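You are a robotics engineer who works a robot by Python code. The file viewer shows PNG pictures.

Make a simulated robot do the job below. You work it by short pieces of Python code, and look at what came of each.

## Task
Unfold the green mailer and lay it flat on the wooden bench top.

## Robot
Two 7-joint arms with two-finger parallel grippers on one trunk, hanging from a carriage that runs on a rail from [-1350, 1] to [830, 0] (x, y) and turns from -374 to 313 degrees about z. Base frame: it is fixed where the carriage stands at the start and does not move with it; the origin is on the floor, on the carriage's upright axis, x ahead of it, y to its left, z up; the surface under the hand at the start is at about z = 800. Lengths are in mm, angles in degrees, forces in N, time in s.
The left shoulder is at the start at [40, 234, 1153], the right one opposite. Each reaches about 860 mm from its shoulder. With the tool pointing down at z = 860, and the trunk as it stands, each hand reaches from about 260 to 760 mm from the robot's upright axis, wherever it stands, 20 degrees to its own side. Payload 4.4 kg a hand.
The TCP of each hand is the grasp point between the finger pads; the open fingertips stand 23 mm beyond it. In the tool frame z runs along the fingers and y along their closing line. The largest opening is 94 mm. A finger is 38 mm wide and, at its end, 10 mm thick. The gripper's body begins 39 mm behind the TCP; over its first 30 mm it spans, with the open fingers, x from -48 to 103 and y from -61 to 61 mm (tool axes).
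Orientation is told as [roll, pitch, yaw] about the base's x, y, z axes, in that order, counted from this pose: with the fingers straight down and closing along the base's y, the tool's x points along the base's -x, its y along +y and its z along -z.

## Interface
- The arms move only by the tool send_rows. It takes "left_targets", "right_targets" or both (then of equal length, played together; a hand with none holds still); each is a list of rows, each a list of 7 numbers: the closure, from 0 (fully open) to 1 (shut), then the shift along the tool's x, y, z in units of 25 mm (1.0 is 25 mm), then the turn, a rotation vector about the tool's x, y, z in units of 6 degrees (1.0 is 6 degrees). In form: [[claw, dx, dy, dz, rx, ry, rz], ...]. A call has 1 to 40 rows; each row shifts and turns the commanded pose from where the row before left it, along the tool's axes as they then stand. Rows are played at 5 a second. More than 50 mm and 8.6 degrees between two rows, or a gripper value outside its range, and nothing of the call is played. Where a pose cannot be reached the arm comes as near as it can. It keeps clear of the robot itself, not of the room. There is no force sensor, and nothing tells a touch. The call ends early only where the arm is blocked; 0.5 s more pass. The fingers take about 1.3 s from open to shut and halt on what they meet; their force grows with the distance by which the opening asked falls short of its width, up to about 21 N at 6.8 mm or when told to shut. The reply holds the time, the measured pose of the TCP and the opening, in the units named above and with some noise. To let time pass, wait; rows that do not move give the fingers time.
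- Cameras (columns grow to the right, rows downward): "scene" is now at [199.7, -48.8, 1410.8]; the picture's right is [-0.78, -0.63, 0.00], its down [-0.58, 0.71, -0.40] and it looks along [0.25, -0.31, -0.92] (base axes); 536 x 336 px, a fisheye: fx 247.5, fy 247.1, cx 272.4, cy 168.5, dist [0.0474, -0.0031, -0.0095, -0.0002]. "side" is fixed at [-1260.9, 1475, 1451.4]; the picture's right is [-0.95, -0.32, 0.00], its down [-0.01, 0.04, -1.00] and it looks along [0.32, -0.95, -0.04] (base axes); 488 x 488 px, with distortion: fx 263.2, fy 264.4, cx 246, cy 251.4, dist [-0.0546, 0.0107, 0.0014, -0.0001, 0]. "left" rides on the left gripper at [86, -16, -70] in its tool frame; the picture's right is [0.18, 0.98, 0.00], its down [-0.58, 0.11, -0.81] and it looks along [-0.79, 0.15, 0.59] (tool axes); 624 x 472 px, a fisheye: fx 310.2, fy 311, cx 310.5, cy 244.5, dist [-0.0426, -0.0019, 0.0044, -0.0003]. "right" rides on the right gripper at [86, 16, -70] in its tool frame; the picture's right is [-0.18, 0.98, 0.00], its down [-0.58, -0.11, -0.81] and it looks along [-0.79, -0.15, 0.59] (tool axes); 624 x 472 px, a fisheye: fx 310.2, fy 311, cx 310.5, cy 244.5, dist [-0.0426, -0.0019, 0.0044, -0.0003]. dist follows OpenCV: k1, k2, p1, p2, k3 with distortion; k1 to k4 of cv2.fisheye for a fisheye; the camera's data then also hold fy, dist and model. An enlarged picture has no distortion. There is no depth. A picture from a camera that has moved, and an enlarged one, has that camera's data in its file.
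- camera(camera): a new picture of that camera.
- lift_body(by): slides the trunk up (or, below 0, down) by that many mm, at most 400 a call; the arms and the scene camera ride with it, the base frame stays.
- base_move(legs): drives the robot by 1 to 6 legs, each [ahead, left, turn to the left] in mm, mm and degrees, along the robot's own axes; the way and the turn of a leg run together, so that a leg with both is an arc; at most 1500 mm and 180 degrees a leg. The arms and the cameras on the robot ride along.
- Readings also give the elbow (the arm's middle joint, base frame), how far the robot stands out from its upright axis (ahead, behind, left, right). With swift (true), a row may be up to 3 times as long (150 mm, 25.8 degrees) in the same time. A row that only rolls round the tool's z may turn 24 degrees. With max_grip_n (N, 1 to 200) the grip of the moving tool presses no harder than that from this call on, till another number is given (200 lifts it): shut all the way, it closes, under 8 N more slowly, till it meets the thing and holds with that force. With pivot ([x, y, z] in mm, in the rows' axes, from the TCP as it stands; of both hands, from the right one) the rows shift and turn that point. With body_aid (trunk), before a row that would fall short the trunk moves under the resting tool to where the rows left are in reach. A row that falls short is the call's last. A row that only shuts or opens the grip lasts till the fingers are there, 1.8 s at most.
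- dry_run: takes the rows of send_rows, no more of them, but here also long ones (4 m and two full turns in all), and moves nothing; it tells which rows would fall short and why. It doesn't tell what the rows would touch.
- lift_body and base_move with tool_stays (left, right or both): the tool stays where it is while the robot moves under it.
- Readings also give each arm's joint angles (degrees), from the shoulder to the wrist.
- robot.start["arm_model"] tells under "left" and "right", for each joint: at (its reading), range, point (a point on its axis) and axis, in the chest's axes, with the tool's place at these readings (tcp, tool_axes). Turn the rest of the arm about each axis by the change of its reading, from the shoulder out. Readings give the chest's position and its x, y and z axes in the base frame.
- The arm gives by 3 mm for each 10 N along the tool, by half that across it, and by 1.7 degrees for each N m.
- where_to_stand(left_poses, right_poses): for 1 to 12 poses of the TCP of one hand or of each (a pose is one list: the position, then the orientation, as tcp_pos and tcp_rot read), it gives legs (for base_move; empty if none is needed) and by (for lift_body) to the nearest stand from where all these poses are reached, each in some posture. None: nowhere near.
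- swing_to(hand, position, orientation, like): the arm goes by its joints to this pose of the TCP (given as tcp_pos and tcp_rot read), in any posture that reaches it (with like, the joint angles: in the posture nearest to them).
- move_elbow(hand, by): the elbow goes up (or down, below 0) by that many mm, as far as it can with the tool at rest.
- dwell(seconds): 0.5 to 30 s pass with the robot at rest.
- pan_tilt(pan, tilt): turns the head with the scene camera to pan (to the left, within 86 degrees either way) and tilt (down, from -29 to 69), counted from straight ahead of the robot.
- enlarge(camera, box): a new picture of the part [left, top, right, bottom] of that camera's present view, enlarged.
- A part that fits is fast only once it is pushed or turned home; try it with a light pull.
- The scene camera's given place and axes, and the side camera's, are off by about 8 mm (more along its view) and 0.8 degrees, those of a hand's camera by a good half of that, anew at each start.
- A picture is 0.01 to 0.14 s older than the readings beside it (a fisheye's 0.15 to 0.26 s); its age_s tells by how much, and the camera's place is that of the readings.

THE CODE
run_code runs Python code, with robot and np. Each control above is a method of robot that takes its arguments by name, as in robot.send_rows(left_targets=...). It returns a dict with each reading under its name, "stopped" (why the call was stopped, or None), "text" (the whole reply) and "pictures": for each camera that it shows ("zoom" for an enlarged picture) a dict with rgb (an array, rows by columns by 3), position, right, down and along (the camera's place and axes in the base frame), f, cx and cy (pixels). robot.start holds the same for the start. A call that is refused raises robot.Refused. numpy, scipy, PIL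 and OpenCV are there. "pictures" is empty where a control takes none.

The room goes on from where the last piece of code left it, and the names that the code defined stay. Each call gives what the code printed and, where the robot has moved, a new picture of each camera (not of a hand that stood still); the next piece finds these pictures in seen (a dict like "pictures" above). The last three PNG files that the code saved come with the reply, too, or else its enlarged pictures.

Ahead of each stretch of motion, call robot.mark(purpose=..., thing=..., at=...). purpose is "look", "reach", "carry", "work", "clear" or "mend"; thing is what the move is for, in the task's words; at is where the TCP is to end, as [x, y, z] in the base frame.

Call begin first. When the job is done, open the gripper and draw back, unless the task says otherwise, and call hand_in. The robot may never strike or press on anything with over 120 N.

Request:
begin()

```text
The code runs in /workdir/runs/start0.
time: 0.0
left_tcp_pos: [514.5, -53.5, 1126.5]
left_tcp_rot: [0.0, 0.0, 0.0]
left_opening: 93.9
left_joint angles: [87.9, 3.3, -64.1, 81.6, 83.7, -115.2, 76.5]
left_elbow: [414.3, 228.0, 1156.0]
right_tcp_pos: [356.1, -532.3, 1098.6]
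right_tcp_rot: [0.0, 0.0, -0.1]
right_opening: 94.0
right_joint angles: [-2.9, 84.4, 25.9, 111.3, 93.2, -113.5, 20.5]
right_elbow: [66.0, -610.6, 1128.5]
trunk travel left (down, up): [-450.0, 320.0]
robot x, y, heading: [-1.0, -3.6, -0.1]
stands out: [563.0, 94.0, 306.0, 676.0]
chest position: [-0.1, -0.7, 1152.4]
chest axes: [[1.0, 0.0, 0.0], [0.0, 1.0, 0.0], [0.0, 0.0, 1.0]]
head pan, tilt: [-50.8, 66.6]
at 0 s; pictures: scene, right, left, side
```

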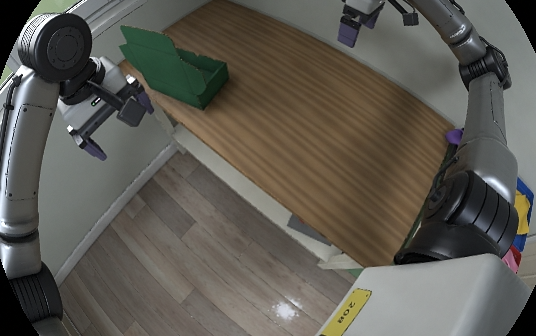

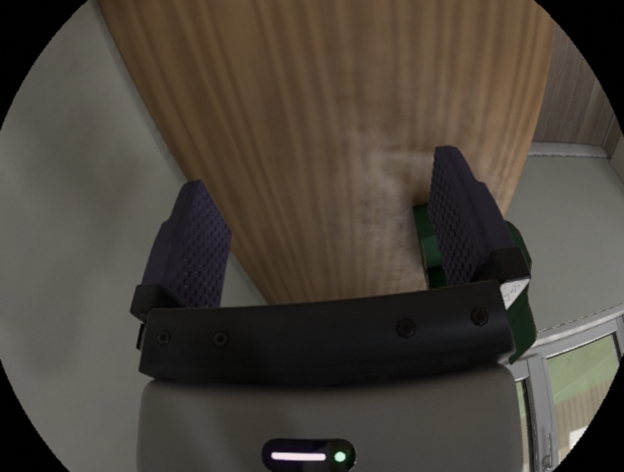

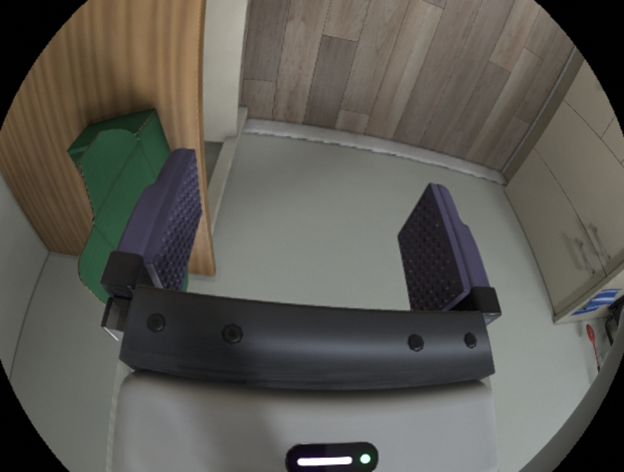

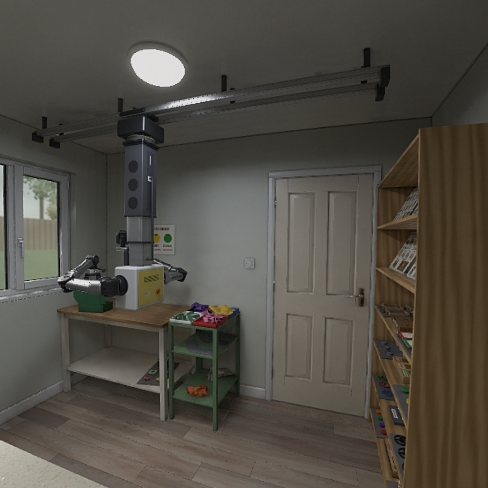

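```python
import os, json
print(robot.start.keys())
print(robot.start['text'])
print(robot.start['arm_model'])
for k,v in robot.start['pictures'].items():
    print(k,{a:b for a,b in v.items() if a!='rgb'})
r=robot.enlarge(camera='scene',box=[110,10,240,120])
print(r['text'])
r2=robot.enlarge(camera='left',box=[50,90,230,320])
r3=robot.enlarge(camera='side',box=[50,260,140,330])
print(os.listdir('.'))
```

```text
dict_keys(['stopped', 'text', 'time', 'left_tcp_pos', 'left_tcp_rot', 'left_opening', 'left_joint angles', 'left_elbow', 'right_tcp_pos', 'right_tcp_rot', 'right_opening', 'right_joint angles', 'right_elbow', 'trunk travel left (down, up)', 'robot x, y, heading', 'stands out', 'chest position', 'chest axes', 'head pan, tilt', 'pictures', 'arm_model'])
time: 0.0
left_tcp_pos: [514.5, -53.5, 1126.5]
left_tcp_rot: [0.0, 0.0, 0.0]
left_opening: 93.9
left_joint angles: [87.9, 3.3, -64.1, 81.6, 83.7, -115.2, 76.5]
left_elbow: [414.3, 228.0, 1156.0]
right_tcp_pos: [356.1, -532.3, 1098.6]
right_tcp_rot: [0.0, 0.0, -0.1]
right_opening: 94.0
right_joint angles: [-2.9, 84.4, 25.9, 111.3, 93.2, -113.5, 20.5]
right_elbow: [66.0, -610.6, 1128.5]
trunk travel left (down, up): [-450.0, 320.0]
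robot x, y, heading: [-1.0, -3.6, -0.1]
stands out: [563.0, 94.0, 306.0, 676.0]
chest position: [-0.1, -0.7, 1152.4]
chest axes: [[1.0, 0.0, 0.0], [0.0, 1.0, 0.0], [0.0, 0.0, 1.0]]
head pan, tilt: [-50.8, 66.6]
{'left': {'at': [87.94, 3.26, -64.08, 81.63, 83.74, -115.17, 76.5], 'range': [[-66.0, 170.0], [-23.0, 147.0], [-147.0, 147.0], [2.0, 144.0], [-164.0, 164.0], [-115.0, 115.0], [-172.0, 172.0]], 'point': [[40.0, 161.4, 0.0], [40.0, 234.3, 0.0], [152.1, 240.7, -4.0], [415.7, 227.6, 0.2], [468.3, 141.7, 41.4], [515.1, -53.1, 135.5], [515.1, -53.0, 80.5]], 'axis': [[0.0, -1.0, 0.0], [0.0359, 0.0, 0.9994], [-0.9977, -0.0569, 0.0358], [-0.0074, -0.4365, -0.8997], [-0.2113, 0.8801, -0.4252], [-0.9724, -0.2334, 0.0001], [0.0001, -0.0001, 1.0]], 'slides': [False, False, False, False, False, False, False], 'tcp': [515.1, -53.0, -26.5], 'tool_axes': [[-1.0, 0.0, 0.0001], [0.0, 1.0, 0.0001], [-0.0001, 0.0001, -1.0]]}, 'right': {'at': [-2.88, 84.43, 25.94, 111.32, 93.17, -113.48, 20.53], 'range': [[-66.0, 170.0], [-23.0, 147.0], [-147.0, 147.0], [2.0, 144.0], [-164.0, 164.0], [-115.0, 115.0], [-172.0, 172.0]], 'point': [[40.0, -161.4, 0.0], [40.0, -234.4, 0.0], [39.5, -346.2, -10.9], [66.9, -608.4, -24.1], [166.7, -604.3, 19.0], [356.8, -533.0, 107.1], [356.8, -533.0, 52.1]], 'axis': [[0.0, -1.0, 0.0], [-0.9987, 0.0, 0.0503], [-0.0049, -0.9953, -0.097], [-0.3918, -0.0873, 0.9159], [0.8588, 0.3224, 0.3982], [0.3512, -0.9363, 0.0005], [-0.0001, -0.0006, -1.0]], 'slides': [False, False, False, False, False, False, False], 'tcp': [356.8, -533.1, -54.9], 'tool_axes': [[-1.0, -0.0006, 0.0001], [-0.0006, 1.0, -0.0006], [-0.0001, -0.0006, -1.0]]}}
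scene {'position': array([ 199.7,  -48.8, 1410.8]), 'right': array([-0.7751, -0.6318,  0.    ]), 'down': array([-0.5798,  0.7112, -0.3976]), 'along': array([ 0.2512, -0.3082, -0.9175]), 'f': 247.5, 'cx': 272.4, 'cy': 168.5, 'fy': 247.1, 'dist': array([ 0.0474, -0.0031, -0.0095, -0.0002]), 'model': 'fisheye', 'age_s': 0.2}
right {'position': array([ 271. , -517.2, 1167.9]), 'right': array([1.834e-01, 9.830e-01, 4.000e-04]), 'down': array([ 0.5815, -0.1088,  0.8062]), 'along': array([ 0.7927, -0.1476, -0.5916]), 'f': 310.2, 'cx': 310.5, 'cy': 244.5, 'fy': 311.0, 'dist': array([-0.0426, -0.0019,  0.0044, -0.0003]), 'model': 'fisheye', 'age_s': 0.161}
left {'position': array([ 430. ,  -69.1, 1194. ]), 'right': array([-0.1841,  0.9829, -0.0012]), 'down': array([0.5813, 0.1098, 0.8063]), 'along': array([ 0.7926,  0.1477, -0.5916]), 'f': 310.2, 'cx': 310.5, 'cy': 244.5, 'fy': 311.0, 'dist': array([-0.0426, -0.0019,  0.0044, -0.0003]), 'model': 'fisheye', 'age_s': 0.175}
side {'position': array([-1260.9,  1475. ,  1451.4]), 'right': array([-0.9474, -0.3199,  0.    ]), 'down': array([-0.0121,  0.0357, -0.9993]), 'along': array([ 0.3197, -0.9468, -0.0377]), 'f': 263.2, 'cx': 246.0, 'cy': 251.4, 'fy': 264.4, 'dist': array([-0.0546,  0.0107,  0.0014, -0.0001,  0.    ]), 'model': 'radial', 'age_s': 0.045}
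2.89 times; it has an f, cx and cy of its own
['now.json', '.link', '.new', '.mark', '.shown', 'printed.txt', 'pics']
at 0 s; pictures: 002_zoom.png, 003_zoom.png, 004_zoom.png
```

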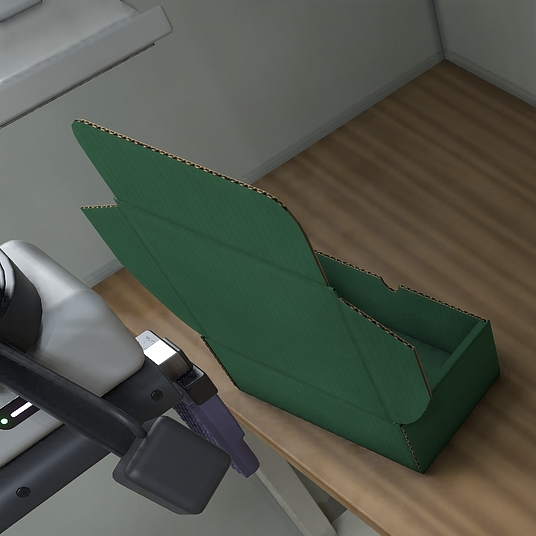

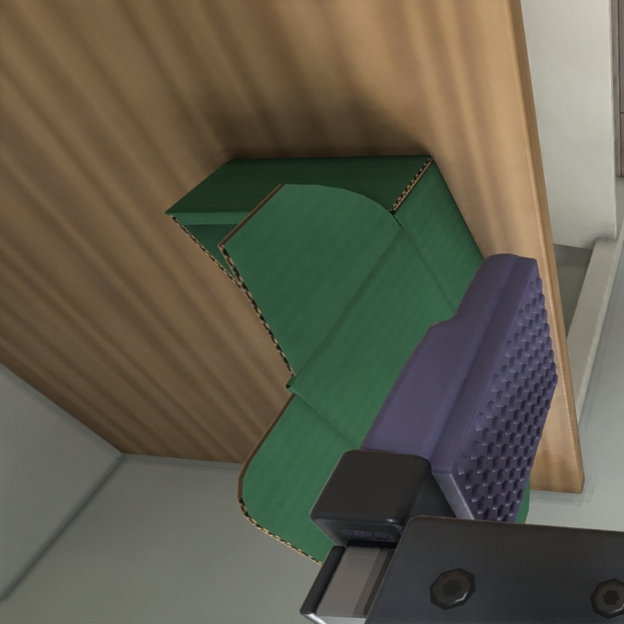

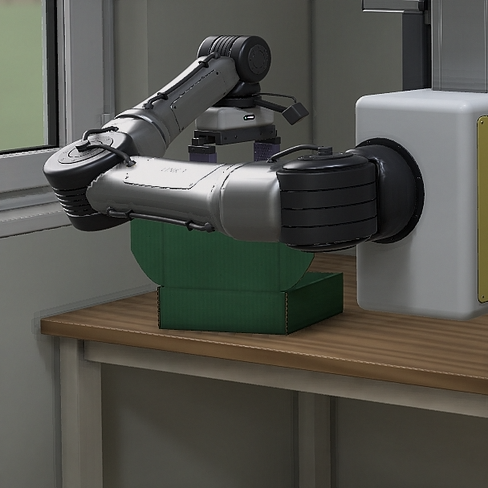

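```python
import cv2
from PIL import Image, ImageDraw
from scipy.spatial.transform import Rotation as Rot
np.set_printoptions(precision=1,suppress=True,linewidth=160)
def ray(p,u,v):
    fx=p['f'];fy=p.get('fy',fx)
    K=np.array([[fx,0,p['cx']],[0,fy,p['cy']],[0,0,1.]])
    m=p.get('model')
    pt=np.array([[[u,v]]],float)
    if m=='fisheye':
        xd=(u-p['cx'])/fx; yd=(v-p['cy'])/fy; rd=np.hypot(xd,yd); k=p['dist']; th=rd
        for _ in range(20):
            f=th*(1+k[0]*th**2+k[1]*th**4+k[2]*th**6+k[3]*th**8)-rd
            df=1+3*k[0]*th**2+5*k[1]*th**4+7*k[2]*th**6+9*k[3]*th**8
            th-=f/df
        d=np.array([np.sin(th)*xd/max(rd,1e-9),np.sin(th)*yd/max(rd,1e-9),np.cos(th)])
    elif m=='radial':
        x,y=cv2.undistortPoints(pt,K,np.array(p['dist']))[0,0]; d=np.array([x,y,1])
    else:
        d=np.array([(u-p['cx'])/fx,(v-p['cy'])/fy,1])
    w=d[0]*np.array(p['right'])+d[1]*np.array(p['down'])+d[2]*np.array(p['along'])
    return np.array(p['position'],float),w/np.linalg.norm(w)
def proj(p,X):
    X=np.atleast_2d(np.array(X,float))-np.array(p['position'])
    x=X@np.array(p['right']);y=X@np.array(p['down']);z=X@np.array(p['along'])
    fx=p['f'];fy=p.get('fy',fx);m=p.get('model')
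    if m=='fisheye':
        r=np.hypot(x,y);th=np.arctan2(r,z);k=p['dist']
        rd=th*(1+k[0]*th**2+k[1]*th**4+k[2]*th**6+k[3]*th**8)
        a=rd*x/np.maximum(r,1e-9);b=rd*y/np.maximum(r,1e-9)
    elif m=='radial':
        a=x/z;b=y/z;r2=a*a+b*b;k=p['dist'];s=1+k[0]*r2+k[1]*r2**2+k[4]*r2**3
        a,b=a*s+2*k[2]*a*b+k[3]*(r2+2*a*a),b*s+k[2]*(r2+2*b*b)+2*k[3]*a*b
    else: a=x/z;b=y/z
    return np.stack([p['cx']+fx*a,p['cy']+fy*b],1)
def onz(p,u,v,z):
    o,d=ray(p,u,v);return o+d*(z-o[2])/d[2]
def tri(*obs):
    A=np.zeros((3,3));b=np.zeros(3);R=[]
    for p,u,v in obs:
        o,d=ray(p,u,v);M=np.eye(3)-np.outer(d,d);A+=M;b+=M@o;R.append((o,M))
    X=np.linalg.solve(A,b)
    return X,np.array([np.linalg.norm(M@(X-o)) for o,M in R])
zs=r['pictures']['zoom'];zl=r2['pictures']['zoom'];zd=r3['pictures']['zoom']
print({a:b for a,b in zs.items() if a!='rgb'})
print('back bottom near',tri((zs,424,474),(zl,432,156),(zd,287,334)))
print('back top near',tri((zs,401,426),(zl,393,211),(zd,286,291)))
print('front top near',tri((zs,490,321),(zl,167,212),(zd,343,273)))
print('front bot near',tri((zs,500,375),(zl,230,160),(zd,343,313)))
print('back bot far',tri((zs,240,390),(zd,160,329)))
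print('back top far',tri((zs,203,337),(zd,159,286)))
print('table corner far wall',tri((zs,444,59),(zl,122,453)))
print('table corner',tri((zl,583,492),(zd,41,320)))
S=robot.start['pictures']['scene']
for uv in [(218,0),(456,130),(400,255),(365,266),(176,121),(122,62),(300,35)]:
    print(uv,onz(S,*uv,800))
a=robot.enlarge(camera='side',box=[40,250,250,430])
b=robot.enlarge(camera='scene',box=[300,80,536,316])
c=robot.enlarge(camera='right',box=[380,170,560,370])
```

```text
{'position': array([ 199.7,  -48.8, 1410.8]), 'right': array([-0.8, -0.6,  0. ]), 'down': array([-0.6,  0.7, -0.4]), 'along': array([ 0.3, -0.3, -0.9]), 'f': 714.6, 'cx': 630.9, 'cy': 647.5, 'age_s': 0.2}
back bottom near (array([ 643.9, -253.3,  828.4]), array([9.5, 2.8, 7.6]))
back top near (array([ 641., -250.,  902.]), array([9. , 3.6, 7.4]))
front top near (array([ 670.7, -394. ,  897.5]), array([10.4,  8.2,  6. ]))
front bot near (array([ 673.7, -395.3,  826.2]), array([9. , 5.4, 5.2]))
back bot far (array([ 878.5, -210.5,  825.6]), array([8.6, 8.6]))
back top far (array([ 876.6, -209.5,  899.2]), array([9.3, 9.3]))
table corner far wall (array([1218.4, -847.4,  763.2]), array([2., 2.]))
table corner (array([1118.8, -179.7,  823.7]), array([12.2, 12.2]))
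(218, 0) [1137.8 -780.6  800. ]
(456, 130) [ -41.9 -778.7  800. ]
(400, 255) [ -44.  -273.2  800. ]
(365, 266) [  22.3 -194.5  800. ]
(176, 121) [ 702.2 -189.4  800. ]
(122, 62) [1155.2 -233.6  800. ]
(300, 35) [ 647.7 -771.8  800. ]
at 0 s; pictures: 005_zoom.png, 006_zoom.png, 007_zoom.png
```

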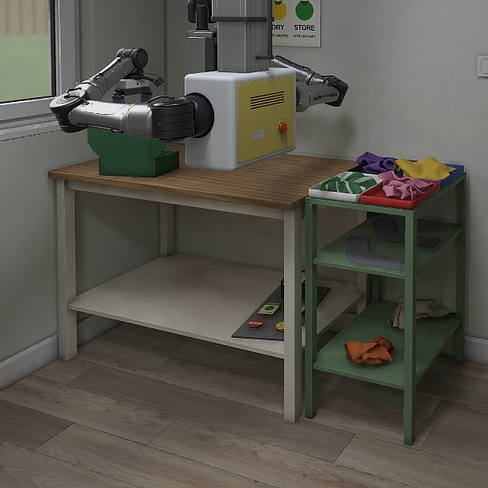

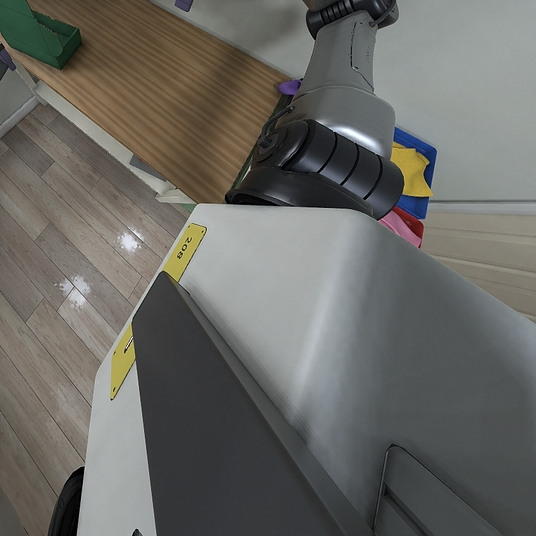

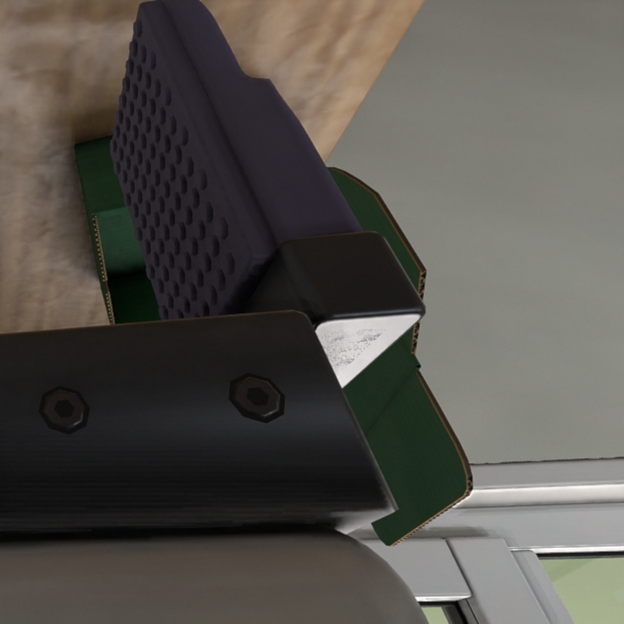

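```python
P0=robot.start['pictures']
L=P0['left'];Rr=P0['right'];D=P0['side']
print('window wall foot',[onz(L,*uv,0) for uv in [(260,120),(380,138),(490,170)]])
print('scene wall foot',[onz(S,*uv,0) for uv in [(170,155),(110,215),(62,285)]])
print('table front edge L',[onz(L,*uv,800) for uv in [(207,10),(203,120),(215,276),(49,251)]])
print('table back edge R',[onz(Rr,*uv,800) for uv in [(100,10),(170,165),(268,303),(552,30),(530,150)]])
zr=c['pictures']['zoom']
print('lid corner',tri((zs,333,290),(zl,289,387)))
print('wing corner',tri((zs,414,347),(zl,220,246),(zr,424,272)))
print('tuck near',tri((zs,283,205),(zl,241,500),(zr,470,487)))
print('lid corner',tri((zs,333,290),(zl,289,387),(zr,418,364)))
za=a['pictures']['zoom']
for uv in [(48,173),(292,204),(360,160)]: print(uv,onz(za,*uv,800))
for uv in [(62,360),(292,421)]: print(uv,onz(za,*uv,0))
```

```text
window wall foot [array([1160.1, -160.7,    0. ]), array([1151.3,  392.4,    0. ]), array([1160.3, 1078.7,    0. ])]
scene wall foot [array([1180.9, -165.3,    0. ]), array([1203.1,  411.3,    0. ]), array([1149.2, 1053.5,    0. ])]
table front edge L [array([ 504.9, -184.7,  800. ]), array([ 679.3, -186.4,  800. ]), array([1140.7, -190.5,  800. ]), array([1145.2, -775.5,  800. ])]
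table back edge R [array([ 226.5, -778. ,  800. ]), array([ 509.9, -792. ,  800. ]), array([1011. , -774.9,  800. ]), array([ 342.7, -197.8,  800. ]), array([ 565.6, -191.1,  800. ])]
lid corner (array([ 687.3, -275.2, 1004.4]), array([0.8, 0.8]))
wing corner (array([ 607.1, -276.4,  990.3]), array([4.6, 3.3, 2.3]))
tuck near (array([ 681.6, -261.4, 1078.8]), array([5. , 4.6, 1.4]))
lid corner (array([ 668.4, -263.2, 1017.5]), array([4.5, 2.2, 3.1]))
(48, 173) [1226.4 -243.1  800. ]
(292, 204) [   3.1 -226.5  800. ]
(360, 160) [ 101.1 -859.   800. ]
(62, 360) [1188.5 -253.1    0. ]
(292, 421) [  31.  -248.9    0. ]
at 0 s; pictures: none, as the robot has not moved
```

```python
robot.mark(purpose="reach",thing="green mailer",at=[430,-515,1226])
r=robot.lift_body(by=100)
r=robot.base_move(legs=[[0,0,-90],[0,480,0]])
print(r['text'])
r=robot.pan_tilt(pan=10,tilt=62)
print(r['text'])
```

```text
time: 8.6
left_tcp_pos: [439.1, -516.2, 1225.8]
left_tcp_rot: [-0.1, -0.1, -88.5]
left_opening: 93.9
left_joint angles: [87.7, 3.2, -63.9, 81.7, 83.5, -115.3, 76.5]
left_elbow: [715.4, -410.7, 1252.4]
right_tcp_pos: [-45.1, -370.8, 1198.1]
right_tcp_rot: [0.0, 0.1, -88.4]
right_opening: 94.0
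right_joint angles: [-2.4, 84.2, 25.5, 111.3, 93.0, -113.6, 20.5]
right_elbow: [-126.1, -84.9, 1226.6]
trunk travel left (down, up): [-551.0, 219.0]
robot x, y, heading: [478.1, -1.4, -88.5]
stands out: [563.0, 94.0, 306.0, 676.0]
chest position: [479.4, 0.1, 1254.3]
chest axes: [[0.0265, -0.9997, -0.0001], [0.9996, 0.0265, 0.0002], [-0.0002, -0.0002, 1.0]]
head pan, tilt: [-50.8, 66.6]
time: 10.3
left_tcp_pos: [439.5, -516.4, 1225.9]
left_tcp_rot: [-0.1, -0.1, -88.5]
left_opening: 93.9
left_joint angles: [87.7, 3.2, -63.9, 81.7, 83.5, -115.3, 76.5]
left_elbow: [715.4, -410.7, 1252.4]
right_tcp_pos: [-44.8, -370.9, 1198.3]
right_tcp_rot: [0.0, 0.0, -88.5]
right_opening: 94.0
right_joint angles: [-2.4, 84.2, 25.5, 111.3, 93.0, -113.6, 20.5]
right_elbow: [-129.3, -83.9, 1228.0]
trunk travel left (down, up): [-551.0, 219.0]
robot x, y, heading: [478.6, -1.3, -88.5]
stands out: [563.0, 94.0, 306.0, 676.0]
chest position: [479.7, 0.0, 1254.3]
chest axes: [[0.0264, -0.9997, 0.0], [0.9997, 0.0264, 0.0], [0.0, 0.0, 1.0]]
head pan, tilt: [9.9, 61.9]
at 10 s; pictures: scene, right, left, side
```

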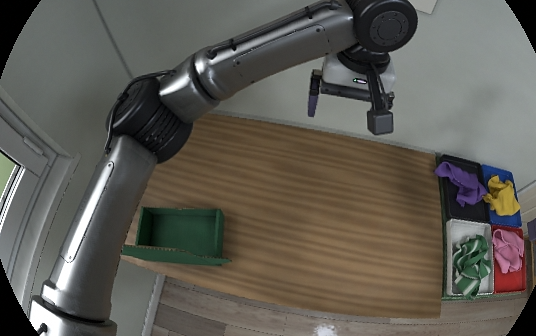

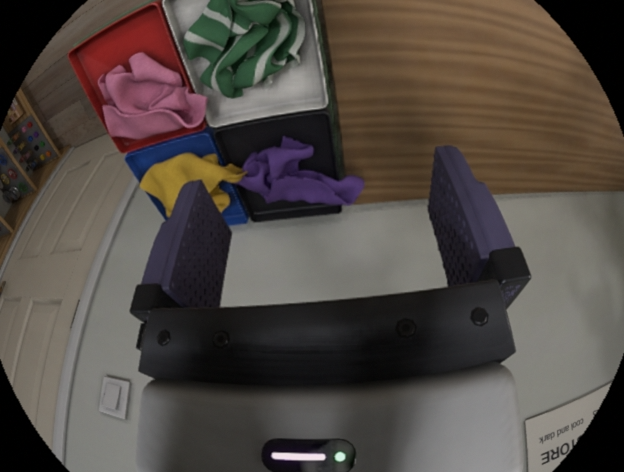

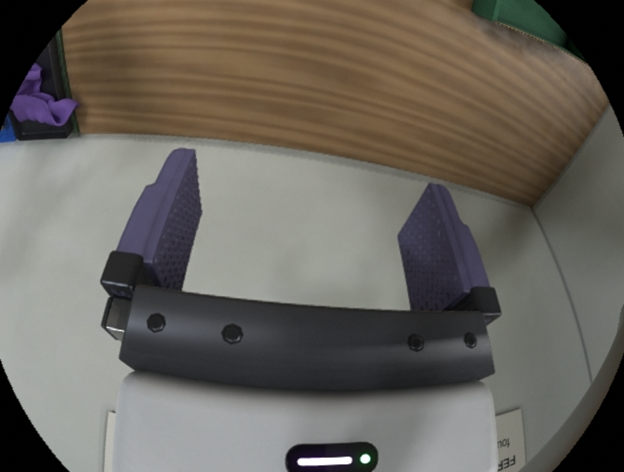

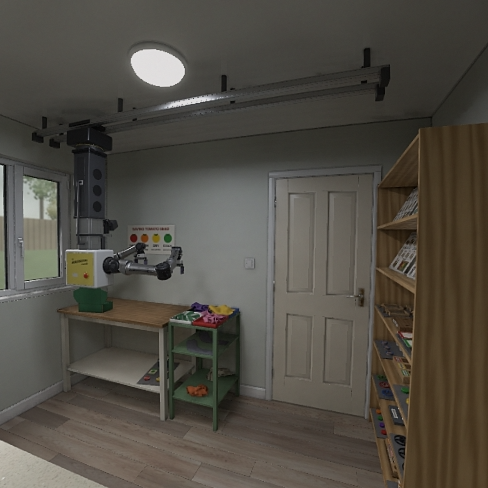

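```python
z1=robot.enlarge(camera='scene',box=[120,175,240,295])['pictures']['zoom']
z2=robot.enlarge(camera='scene',box=[125,195,185,255])['pictures']['zoom']
z3=robot.enlarge(camera='scene',box=[180,200,245,270])['pictures']['zoom']
print({a:b for a,b in z1.items() if a!='rgb'})
```

```text
{'position': array([ 497.3, -228. , 1516.7]), 'right': array([-1. , -0.2,  0. ]), 'down': array([-0.2,  0.9, -0.5]), 'along': array([ 0.1, -0.5, -0.9]), 'f': 850.5, 'cx': 647.7, 'cy': -12.6, 'age_s': 0.204}
at 10 s; pictures: 012_zoom.png, 013_zoom.png, 014_zoom.png
```

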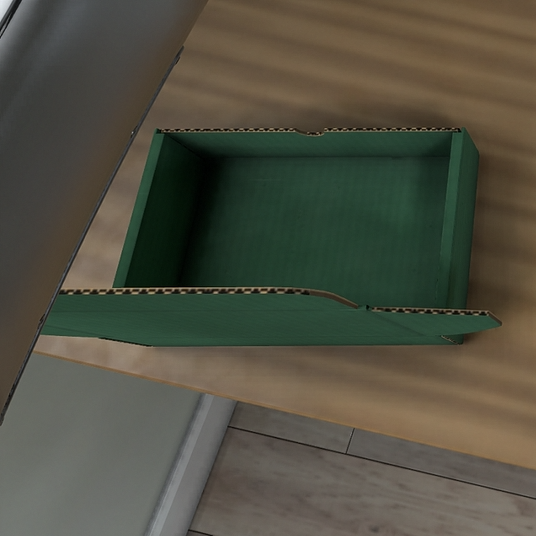

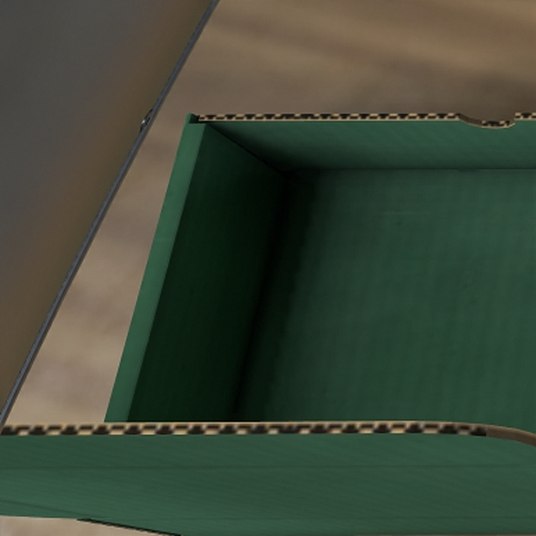

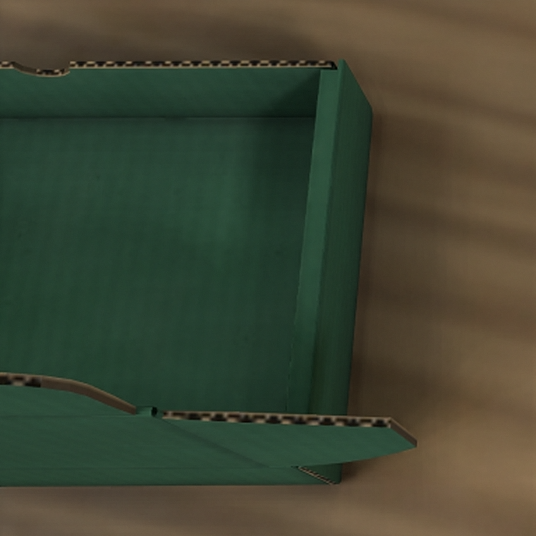

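```python
def bright(p,name,g=0.5,gain=1.3,scale=1.5):
    im=p['rgb'].astype(float)/255
    im=np.clip(im**g*gain,0,1)
    I=Image.fromarray((im*255).astype(np.uint8))
    if scale!=1: I=I.resize((int(I.width*scale),int(I.height*scale)),Image.LANCZOS)
    I.save(name)
def avg(camera,box,n=6):
    ps=[robot.enlarge(camera=camera,box=box)['pictures']['zoom'] for _ in range(n)]
    p=dict(ps[-1]);p['rgb']=np.mean([q['rgb'].astype(float) for q in ps],0);return p
z2=avg('scene',[130,200,175,250])
bright(z2,'a.png',0.45,1.4)
print('front top near',tri((z1,467,128),(zs,490,321),(zl,167,212)))
print('front bot near',tri((z1,479,155),(zs,500,375),(zl,230,160)),onz(z1,479,155,800),onz(zs,500,375,800),onz(zl,230,160,800))
print('back bot near',tri((z1,463,344),(zs,424,474),(zl,432,156)),onz(z1,463,344,800),onz(zs,424,474,800),onz(zl,432,156,800))
print('back bot far',tri((z1,152,346),(zs,240,390)),onz(z1,152,346,800),onz(zs,240,390,800))
print('notch',tri((z1,312,133),(zs,392,289)))
for z in (870,875,880): print(z,onz(z1,467,128,z),onz(z1,157,128,z),onz(z1,452,133,z),onz(zs,490,321,z),onz(zl,167,212,z))
print(onz(z1,33,351,800),onz(z1,535,468,800))
```

```text
front top near (array([ 683.2, -412. ,  876. ]), array([3.9, 5.3, 6.5]))
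front bot near (array([ 685. , -411.4,  804.9]), array([2.8, 3.7, 4.9])) [ 683.4 -412.8  800. ] [ 689.6 -418.6  800. ] [ 691.  -411.4  800. ]
back bot near (array([ 652.2, -263.9,  808.8]), array([2.3, 3.4, 4.9])) [ 651.8 -264.9  800. ] [ 658.3 -270.5  800. ] [ 660.5 -264.4  800. ]
back bot far (array([ 880. , -216.4,  815.6]), array([0.9, 0.9])) [ 889.  -215.4  800. ] [ 897.2 -221.5  800. ]
notch (array([ 795.6, -384.9,  877.4]), array([1.2, 1.2]))
870 [ 680.9 -413.9  870. ] [ 921.5 -365.2  870. ] [ 691.3 -407.6  870. ] [ 691.3 -422.6  870. ] [ 690.4 -411.4  870. ]
875 [ 679.5 -412.5  875. ] [ 918.2 -364.2  875. ] [ 689.8 -406.3  875. ] [ 686.8 -419.1  875. ] [ 686.3 -406.1  875. ]
880 [ 678.1 -411.1  880. ] [ 914.9 -363.1  880. ] [ 688.3 -404.9  880. ] [ 682.2 -415.7  880. ] [ 682.3 -400.9  880. ]
[ 978.1 -193.7  800. ] [ 574.9 -194.4  800. ]
at 10 s; pictures: a.png
```

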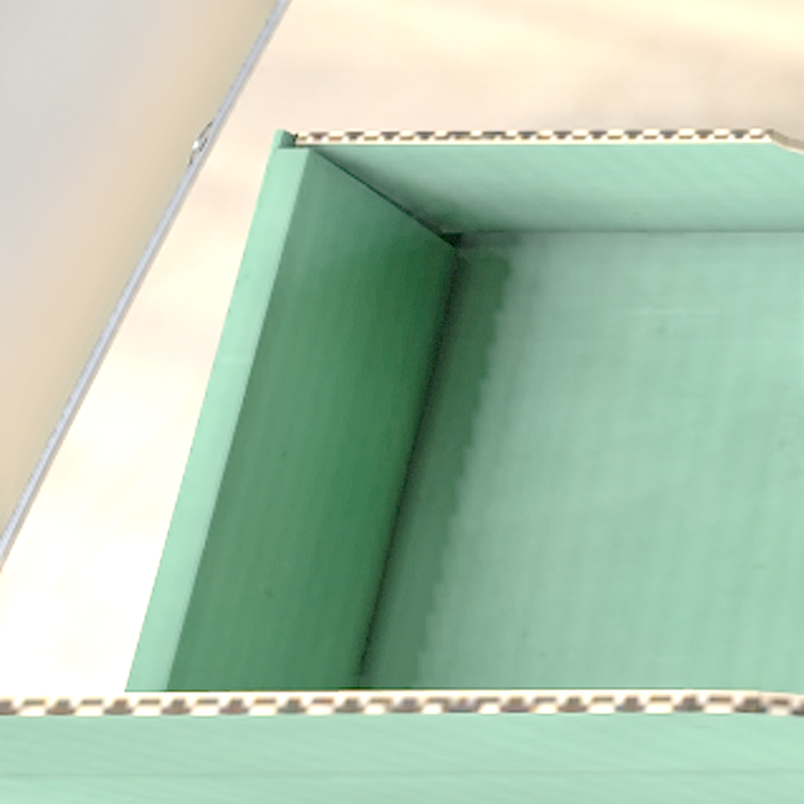

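```python
R0=np.diag([-1.,1,-1])
def RPY(r,p,y): return Rot.from_euler('xyz',[r,p,y],degrees=True).as_matrix()@R0
def toRPY(R): return Rot.from_matrix(R@R0).as_euler('xyz',degrees=True)
def rv(axis,deg):
    a=np.array(axis,float);return Rot.from_rotvec(a/np.linalg.norm(a)*np.radians(deg)).as_matrix()
last=r
cmd={}
def sync(res,hands=('left','right')):
    for h in hands:
        cmd[h]=[np.array(res[h+'_tcp_pos'],float),RPY(*res[h+'_tcp_rot']),cmd[h][2] if h in cmd else 0.0]
sync(last)
def claw(mm): return float(np.clip(1-mm/94.,0,1))
def mkrows(h,poses):
    p,R,_=cmd[h];rows=[]
    for q,Q,c in poses:
        d=R.T@(np.array(q,float)-p)/25; w=np.degrees(Rot.from_matrix(R.T@Q).as_rotvec())/6
        rows.append([float(c)]+[float(x) for x in d]+[float(x) for x in w]);p=np.array(q,float);R=Q
    return rows
def seg(a,b,n,ease=False):
    out=[];w=Rot.from_matrix(a[1].T@b[1]).as_rotvec()
    for i in range(1,n+1):
        s=i/n
        if ease: s=0.5*s+0.5*(1-np.cos(np.pi*s))/2
        out.append([np.array(a[0])+(np.array(b[0])-np.array(a[0]))*s,a[1]@Rot.from_rotvec(w*s).as_matrix(),a[2]+(b[2]-a[2])*s])
    return out
def brief(res):
    print('t',res['time'],'stopped',res['stopped'])
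    for h in ('left','right'):
        e=np.array(res[h+'_tcp_pos'])-cmd[h][0]
        er=np.degrees(Rot.from_matrix(RPY(*res[h+'_tcp_rot'])@cmd[h][1].T).as_rotvec())
        print(h,res[h+'_tcp_pos'],res[h+'_tcp_rot'],'open',res[h+'_opening'],'err',e,er,'elbow',res[h+'_elbow'],'q',res[h+'_joint angles'])
def play(left=None,right=None,dry=False,quiet=False,**kw):
    global last
    n=max(len(x) for x in (left,right) if x is not None);args={}
    P={}
    for h,x in (('left',left),('right',right)):
        if x is not None:
            x=list(x)+[x[-1]]*(n-len(x));P[h]=x;args[h+'_targets']=mkrows(h,x)
    if dry:
        res=robot.dry_run(**args);print(res['text']);return res
    res=robot.send_rows(**args,**kw);last=res
    for h in P: cmd[h]=[np.array(P[h][-1][0],float),P[h][-1][1],P[h][-1][2]]
    if res['stopped']: print(res['text'])
    if not quiet: brief(res)
    return res
AM=robot.start['arm_model']
def fk(h,q,res=None):
    res=res or last;m=AM[h];R=np.eye(3);t=np.zeros(3);pts=[]
    for i in range(7):
        P=np.array(m['point'][i]);pts.append(R@P+t)
        Ri=rv(m['axis'][i],q[i]-m['at'][i]);t=t+R@(P-Ri@P);R=R@Ri
    C=np.array(res['chest axes']).T;c0=np.array(res['chest position'])
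    return [C@x+c0 for x in pts],C@(R@np.array(m['tcp'])+t)+c0,C@R@np.array(m['tool_axes']).T
def ik(h,q,p,R,it=60):
    q=np.array(q,float);lim=np.array(AM[h]['range'])
    for _ in range(it):
        _,p0,Q=fk(h,q);e=np.r_[p-p0,200*Rot.from_matrix(R@Q.T).as_rotvec()]
        if np.linalg.norm(e)<0.2:break
        J=np.zeros((6,7))
        for i in range(7):
            qq=q.copy();qq[i]+=0.1;_,p1,Q1=fk(h,qq);J[:,i]=np.r_[p1-p0,200*Rot.from_matrix(Q1@Q.T).as_rotvec()]/0.1
        dq=J.T@np.linalg.solve(J@J.T+0.05*np.eye(6),e);q=np.clip(q+dq*min(1,8/np.abs(dq).max()),lim[:,0],lim[:,1])
    return q,np.linalg.norm(e)
def sim(h,poses,every=3,q=None):
    q=last[h+'_joint angles'] if q is None else q
    for i,(p,R,c) in enumerate(poses):
        q,e=ik(h,q,np.array(p,float),R)
        if i%every==0 or i==len(poses)-1: print(i,np.array(p),'elbow',fk(h,q)[0][3],'q',q,'e',round(e,1))
    return q
for h in ('left','right'):
    a_,p_,Q_=fk(h,last[h+'_joint angles']);print(p_,toRPY(Q_),a_[3])
def yawpath(p0,p1,y0,y1,c0,c1,n,zarc=0):
    out=[]
    for i in range(1,n+1):
        s=i/n;e=0.5*s+0.5*(1-np.cos(np.pi*s))/2
        p=np.array(p0)+(np.array(p1)-np.array(p0))*e;p[2]+=zarc*np.sin(np.pi*e)
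        out.append([p,RPY(0,0,y0+(y1-y0)*s),c0+(c1-c0)*s])
    return out
G=np.array([677.,-357,862])
app=yawpath(cmd['right'][0],[640,-390,960],-88.5,101.8,0,claw(60),24)
car=yawpath(G,[596,-356,880],101.8,-90,1,1,26)
q=sim('right',app+seg(app[-1],[G,app[-1][1],1],3)+car)
res=play(right=app,dry=True);print(res.keys())
```

```text
[ 440.2 -516.2 1226.9] [  0.    0.  -88.5] [ 717.9 -409.6 1253. ]
[ -44.  -370.8 1198.4] [  0.    0.  -88.5] [-126.6  -83.2 1228.7]
0 [ -29.1 -371.3 1192.8] elbow [-126.9  -83.7 1233.8] q [  -2.7   85.1   23.9  113.5   94.1 -111.4   15.3] e 0.0
3 [  35.2 -373.1 1170.5] elbow [-124.7  -90.6 1292.7] q [ -6.7  95.   17.1 121.9  99.8 -96.1   1.8] e 0.0
6 [ 122.  -375.6 1140.2] elbow [ -94.3 -142.8 1379.8] q [-24.  111.8  22.4 130.  103.5 -74.9  -8.6] e 0.0
9 [ 224.8 -378.4 1104.5] elbow [ -26.  -240.7 1425. ] q [-41.7 129.6  33.4 134.2 101.6 -59.8 -13.4] e 0.0
12 [ 334.2 -381.5 1066.4] elbow [  68.9 -336.  1414.4] q [-56.9 147.   45.8 131.5  96.9 -54.5 -17.6] e 0.2
15 [ 440.3 -384.4 1029.5] elbow [  73.2 -357.6 1373.5] q [-66.  147.   59.5 124.4  91.1 -60.5 -28.2] e 102.4
18 [ 533.3 -387.   997.1] elbow [  73.8 -357.4 1374.8] q [-66.  147.   62.  119.2  88.6 -58.9 -43.1] e 218.3
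21 [ 605.6 -389.   972. ] elbow [  74.  -357.3 1375.4] q [-66.  147.   63.2 115.9  86.3 -57.7 -60.2] e 307.2
24 [ 652.3 -379.   927.3] elbow [  73.7 -357.4 1374.6] q [-66.  147.   61.7 115.9  79.8 -55.6 -66.8] e 380.4
27 [ 675.3 -357.   862.4] elbow [  72.9 -357.7 1372.9] q [-66.  147.   58.1 118.5  68.3 -54.2 -46.5] e 446.1
30 [ 668.4 -356.9  863.9] elbow [  72.8 -357.7 1372.8] q [-66.  147.   58.  118.7  68.4 -54.2 -25. ] e 438.5
33 [ 659.3 -356.8  865.9] elbow [  72.8 -357.7 1372.6] q [-66.  147.   57.7 119.   68.6 -54.   -3.6] e 428.3
36 [ 648.4 -356.6  868.4] elbow [  72.7 -357.7 1372.5] q [-66.  147.   57.4 119.3  68.8 -53.9  17.5] e 416.2
39 [ 636.5 -356.5  871. ] elbow [  72.6 -357.7 1372.3] q [-66.  147.   57.  119.7  69.  -53.8  38.6] e 403.1
42 [ 624.6 -356.4  873.6] elbow [  72.5 -357.7 1372.1] q [-66.  147.   56.6 120.1  69.2 -53.6  59.7] e 390.0
45 [ 613.7 -356.2  876.1] elbow [  72.4 -357.7 1371.9] q [-66.  147.   56.2 120.4  69.3 -53.5  80.9] e 378.0
48 [ 604.6 -356.1  878.1] elbow [  72.3 -357.8 1371.8] q [-66.  147.   55.9 120.7  69.5 -53.4 102.2] e 367.8
51 [ 597.7 -356.   879.6] elbow [  72.3 -357.8 1371.7] q [-66.  147.   55.7 121.   69.6 -53.3 123.7] e 360.3
52 [ 596. -356.  880.] elbow [  72.3 -357.8 1371.6] q [-66.  147.   55.6 121.   69.6 -53.3 130.9] e 358.4
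right hand would fall short: row 14, 15, 16, 17, 18, 19, 20, 21, 22, 23, 24 (row 14: joint 1, 2 at its end (1 is at the shoulder); short by 11.0 mm and 2.0 degrees; another posture of the arm reaches the last pose; with body_aid the robot looks for a place from which the rows are in reach)
dict_keys(['stopped', 'text', 'right hand would fall short', 'pictures'])
at 10 s; pictures: scene, side
```

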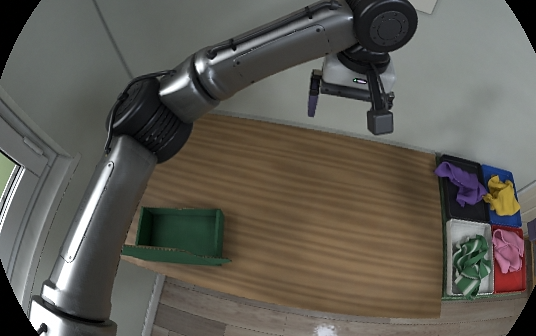

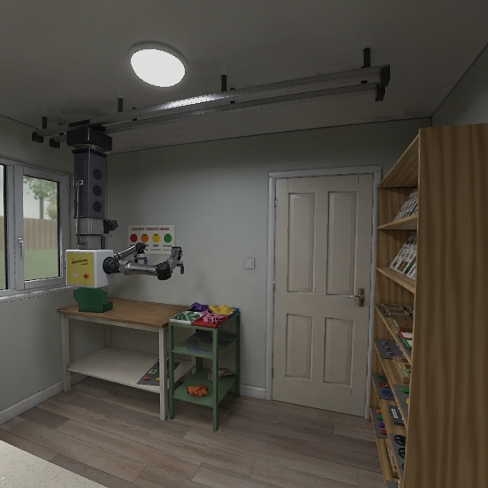

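```python
rng=np.random.default_rng(0)
def sols(h,p,R,n=40):
    lim=np.array(AM[h]['range']);out=[]
    for _ in range(n):
        q0=np.array([rng.uniform(0,130),rng.uniform(-20,80),rng.uniform(-100,100),rng.uniform(40,120),rng.uniform(-150,150),rng.uniform(-100,100),rng.uniform(-150,150)])
        q,e=ik(h,q0,np.array(p,float),R,40)
        if e<1: out.append((q,fk(h,q)[0][3]))
    out.sort(key=lambda x:x[1][2])
    for q,el in out[::max(1,len(out)//10)]: print('  ',q,el)
    return out
for h in ('right','left'):
    print(h,'grip');s1=sols(h,G,RPY(0,0,101.8),25)
    print(h,'end');s2=sols(h,[596,-356,880],RPY(0,0,-90),25)
```

```text
right grip
   [  27.7  -17.5  -59.    79.5 -164.   107.9   54.2] [ 389.1 -219.2  952.8]
   [  32.2  -15.2  -64.3   79.6   23.5 -106.  -120.4] [ 376.9 -242.8  961.9]
   [  34.4  -14.2  -66.9   79.6 -153.   104.9   62.1] [ 371.7 -254.   967.4]
   [  37.6  -13.   -70.6   79.6   32.  -103.  -114.5] [ 365.3 -269.8  976.7]
   [  39.   -12.5  -72.3   79.5 -145.9  102.    67. ] [ 362.8 -276.8  981.4]
   [  39.9  -12.3  -73.3   79.5 -144.6  101.4   67.9] [ 361.4 -280.9  984.4]
   [  57.9  -10.3  -94.    79.6 -121.4   86.5   81.7] [ 351.9 -349.9 1059.9]
right end
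   [  34.1   -2.2  -66.1   96.7 -147.7  110.5 -103.8] [ 295.  -264.7  952.5]
   [  40.5    0.2  -73.1   96.7 -139.7  105.9  -97.2] [ 281.6 -295.7  975.6]
   [  43.4    1.   -76.1   96.7   43.6 -103.7   85.4] [ 277.2 -308.4  986.9]
   [  45.9    1.6  -78.8   96.7   46.3 -101.6   87.5] [ 274.1 -319.2  997.6]
   [ 63.6   2.1 -97.7  96.7  62.6 -85.2  99.1] [ 272.5 -379.9 1083.5]
   [  67.     1.5 -101.4   96.7   65.5  -81.6  100.9] [ 276.2 -388.4 1102.1]
   [  80.8   -3.2 -116.3   96.7   76.8  -65.9  106.5] [ 305.2 -410.1 1181.5]
left grip
   [   8.5   24.6  -28.9  121.5   28.3 -114.3 -129.2] [ 859.2 -108.1  915.4]
   [  18.2   36.1  -43.9  121.5 -140.1  105.2   64.8] [ 921.1 -148.2  961.7]
   [  20.9   38.2  -47.8  121.5 -137.9  103.    67.5] [ 931.8 -158.1  973.7]
   [  29.4   43.   -58.9  121.5 -133.    96.6   74. ] [ 954.8 -184.9 1007.6]
   [  85.4   39.8 -128.8  121.5   61.7  -57.7  -78.4] [ 944.  -328.5 1210.6]
left end
   [  24.4   26.1  -51.8  120.5   37.9 -111.4   61.7] [ 861.7 -191.2  946.2]
   [  35.7   32.1  -65.7  120.5 -133.3  102.6 -108.2] [ 895.3 -233.7  992.1]
   [  48.1   35.3  -80.4  120.5 -126.9   93.2 -100.3] [ 912.5 -273.1 1042.4]
   [  51.3   35.6  -84.1  120.5 -125.5   90.9  -98.6] [ 914.5 -282.2 1055.1]
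   [  55.5   35.8  -89.   120.5 -123.9   87.7  -96.4] [ 915.9 -294.2 1072.5]
   [  68.2   34.6 -103.9  120.5   60.5  -77.7   89.9] [ 910.6 -328.1 1126.7]
   [  98.2   16.9 -141.3  120.5 -111.9   44.6  -72.4] [ 814.7 -395.  1282.2]
at 10 s; pictures: none, as the robot has not moved
```

```python
ub=np.array([0.979,0.204,0]);vb=np.array([0.204,-0.979,0])
G=np.array([654,-265,862.])+108*vb+5.5*ub
pre=G+np.array([-15,-12,85])
qa=np.array(last['right_joint angles'])
qb,e=ik('right',[58,-10,-85,80,55,-98,-100],pre,RPY(0,0,101.8));print(G,qb,e,fk('right',qb)[0][3])
app=[]
N=27
for i in range(1,N+1):
    s=i/N;s=0.6*s+0.4*(1-np.cos(np.pi*s))/2
    pts,p,Q=fk('right',qa+(qb-qa)*s)
    app.append([p,RPY(0,0,-88.5+(101.8+88.5)*i/N),claw(60)*i/N])
    if i%3==0: print(p,toRPY(Q),pts[3])
app[-1][0]=pre
print(max(np.linalg.norm(app[i+1][0]-app[i][0]) for i in range(N-1)))
lf=yawpath(cmd['left'][0],[800,-540,1226],-88.5,-90,0,claw(60),14)
sim('left',lf,5)
res=play(left=lf,right=app,dry=True)
```

```text
[ 681.4 -369.6  862. ] [  59.3   -8.7  -81.6   85.7   58.3  -99.4 -100.8] 0.02181697372773542 [ 342.1 -360.5 1071.9]
[ -39.7 -380.4 1140. ] [  6.3   1.  -80.5] [-119.3  -88.9 1179.6]
[  -9.4 -398.8 1067.1] [ 13.9  -0.3 -68. ] [ -99.2 -107.3 1120.3]
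[  60.  -426.3  993.7] [ 20.7  -5.4 -50.6] [ -60.8 -142.6 1060.6]
[ 169.5 -454.8  939. ] [ 23.  -14.  -28.4] [  -2.3 -193.2 1014. ]
[ 302.6 -470.6  914.4] [ 18.  -22.   -0.6] [  72.  -249.9  991.2]
[ 433.4 -464.3  915.4] [  7.5 -23.6  31. ] [ 152.7 -300.4  994. ]
[ 540.8 -439.7  927.6] [ -0.9 -17.5  60.5] [ 229.2 -335.8 1015.5]
[ 617.4 -408.7  939.5] [-2.8 -8.1 84. ] [ 293.7 -354.4 1044.7]
[ 666.4 -381.6  947. ] [ -0.    0.  101.8] [ 342.1 -360.5 1071.9]
45.804416418213336
0 [ 454.6 -517.4 1225.9] elbow [ 732.1 -409.2 1252.9] q [  87.7    5.4  -64.3   83.4   84.4 -115.    76.1] e 0.2
5 [ 586.8 -526.  1225.9] elbow [ 848.1 -385.2 1250.7] q [  87.2   23.5  -63.9   93.6   88.9 -115.    68.6] e 0.2
10 [ 741.7 -536.2 1226. ] elbow [ 951.2 -326.  1250.5] q [  86.5   41.7  -62.8   94.9   89.4 -115.    51.3] e 0.2
13 [ 800. -540. 1226.] elbow [ 978.  -302.2 1251.2] q [  86.3   47.2  -62.4   92.5   88.4 -115.    42.9] e 0.1
right hand would fall short: row 14, 15, 16, 17, 18, 19, 20, 21, 22, 23, 24, 25, 26, 27 (row 14: joint 1, 2 at its end (1 is at the shoulder); short by 41.0 mm and 6.0 degrees; another posture of the arm reaches the last pose; with body_aid the robot looks for a place from which the rows are in reach)
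at 10 s; pictures: scene, side
```

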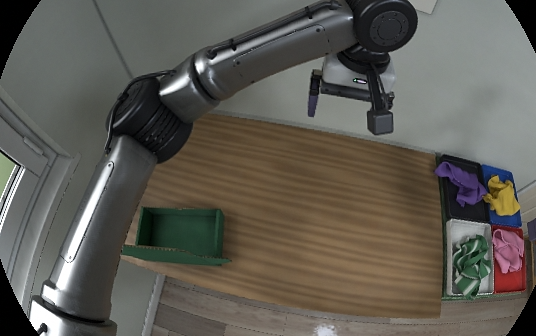

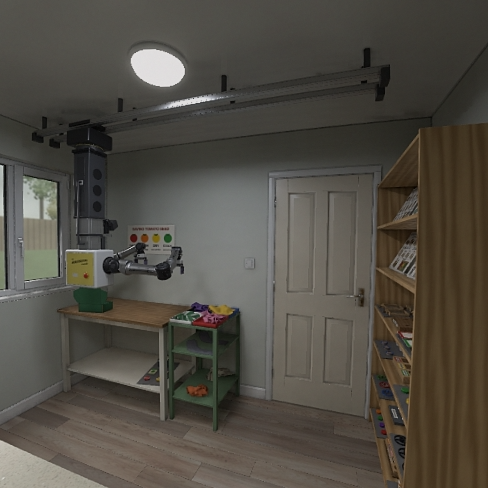

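```python
robot.mark(purpose="reach",thing="green mailer's side wall",at=[800,-540,1226])
play(left=lf)
pre=G+np.array([-8,-8,92])
qb,e=ik('right',[56,-10,-82,80,55,-98,-100],pre,RPY(0,0,101.8));print(qb,e)
robot.mark(purpose="reach",thing="green mailer's side wall",at=[float(x) for x in G])
last=robot.swing_to(hand='right',position=[float(x) for x in pre],orientation=[0,0,101.8],like=[float(x) for x in qb])
cmd['right']=[pre.copy(),RPY(0,0,101.8),0.]
brief(last)
```

```text
t 14.0 stopped None
left [800.6, -540.0, 1225.5] [0.5, 0.2, -90.1] open 60.0 err [ 0.6  0.  -0.5] [ 0.2 -0.5 -0.1] elbow [986.5, -285.0, 1307.9] q [101.6, 49.9, -84.7, 92.3, 98.0, -104.1, 41.9]
right [-44.8, -370.8, 1198.3] [0.0, 0.0, -88.5] open 94.0 err [0.  0.1 0. ] [0. 0. 0.] elbow [-129.3, -83.9, 1228.0] q [-2.2, 84.5, 25.5, 111.2, 93.3, -113.7, 20.5]
[  58.9  -10.1  -79.9   85.7   57.6 -101.6 -100.7] 0.028650972478760885
t 18.2 stopped None
left [800.6, -540.1, 1225.6] [0.3, 0.1, -90.2] open 60.0 err [ 0.6 -0.1 -0.4] [ 0.1 -0.3 -0.2] elbow [991.0, -284.1, 1309.1] q [101.4, 50.0, -84.8, 92.5, 97.9, -103.8, 42.0]
right [674.6, -377.9, 953.3] [0.3, 0.0, 101.7] open 94.0 err [ 1.2 -0.3 -0.7] [-0.1  0.3 -0.1] elbow [352.2, -355.4, 1068.4] q [58.4, -10.4, -79.9, 85.1, 56.9, -101.6, -101.0]
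at 18 s; pictures: scene, right, left, side
```

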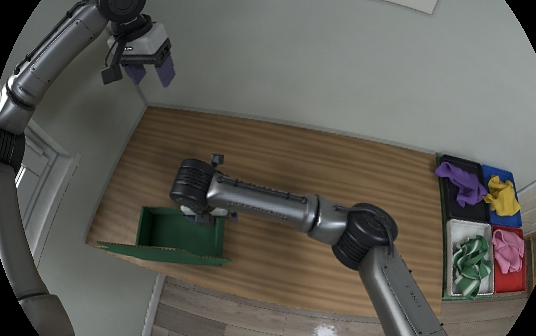

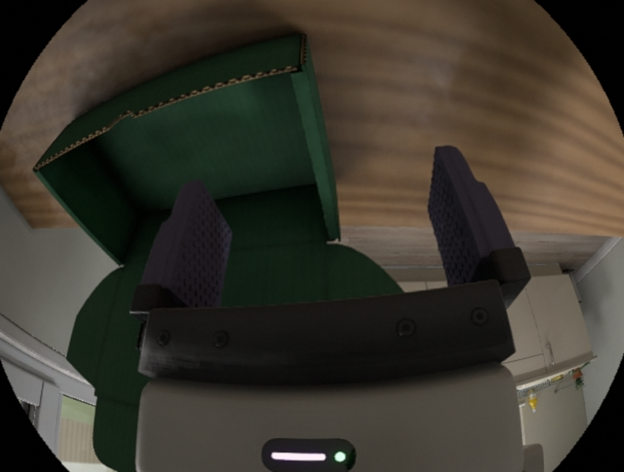

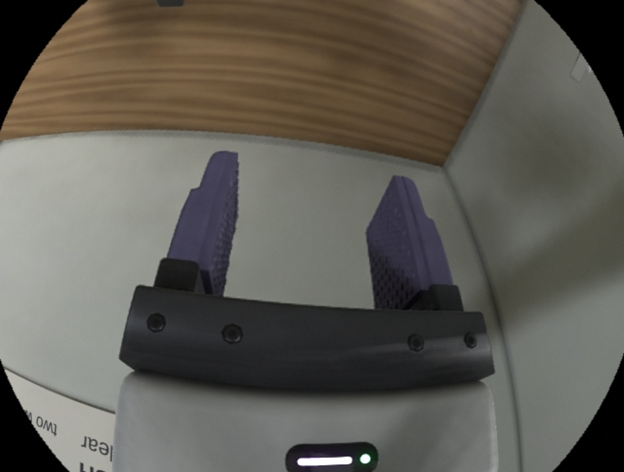

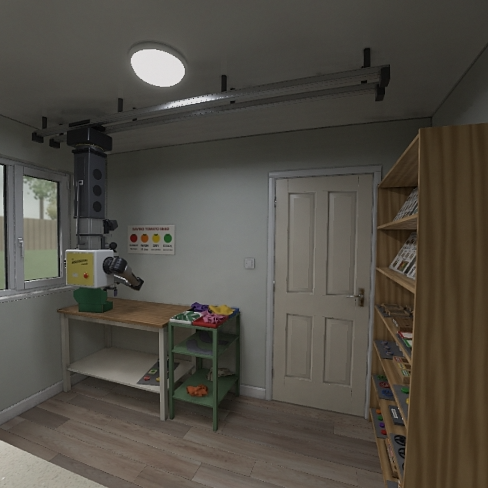

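```python
za=avg('right',[255,20,365,130],3);bright(za,'a.png',0.55,1.3,1.3)
zb=avg('right',[25,120,175,270],5);bright(zb,'b.png',0.45,1.6,1.3)
zc=avg('right',[280,160,370,250],5);bright(zc,'c.png',0.45,1.6,1.3)
RR=seen['right']
print(onz(RR,305,35,800))
for z in (872,875,878): print(z,onz(RR,310,68,z),onz(RR,34,168,z),onz(RR,339,240,z),onz(RR,122,265,z))
```

```text
[ 677.5 -408.9  800. ]
872 [ 674.3 -408.5  872. ] [ 905.3 -364.   872. ] [ 648.  -265.2  872. ] [ 873.8 -219.   872. ]
875 [ 674.3 -409.6  875. ] [ 900.8 -366.   875. ] [ 648.5 -269.2  875. ] [ 869.9 -223.8  875. ]
878 [ 674.3 -410.8  878. ] [ 896.3 -368.   878. ] [ 649.1 -273.1  878. ] [ 866.  -228.7  878. ]
at 18 s; pictures: a.png, b.png, c.png
```

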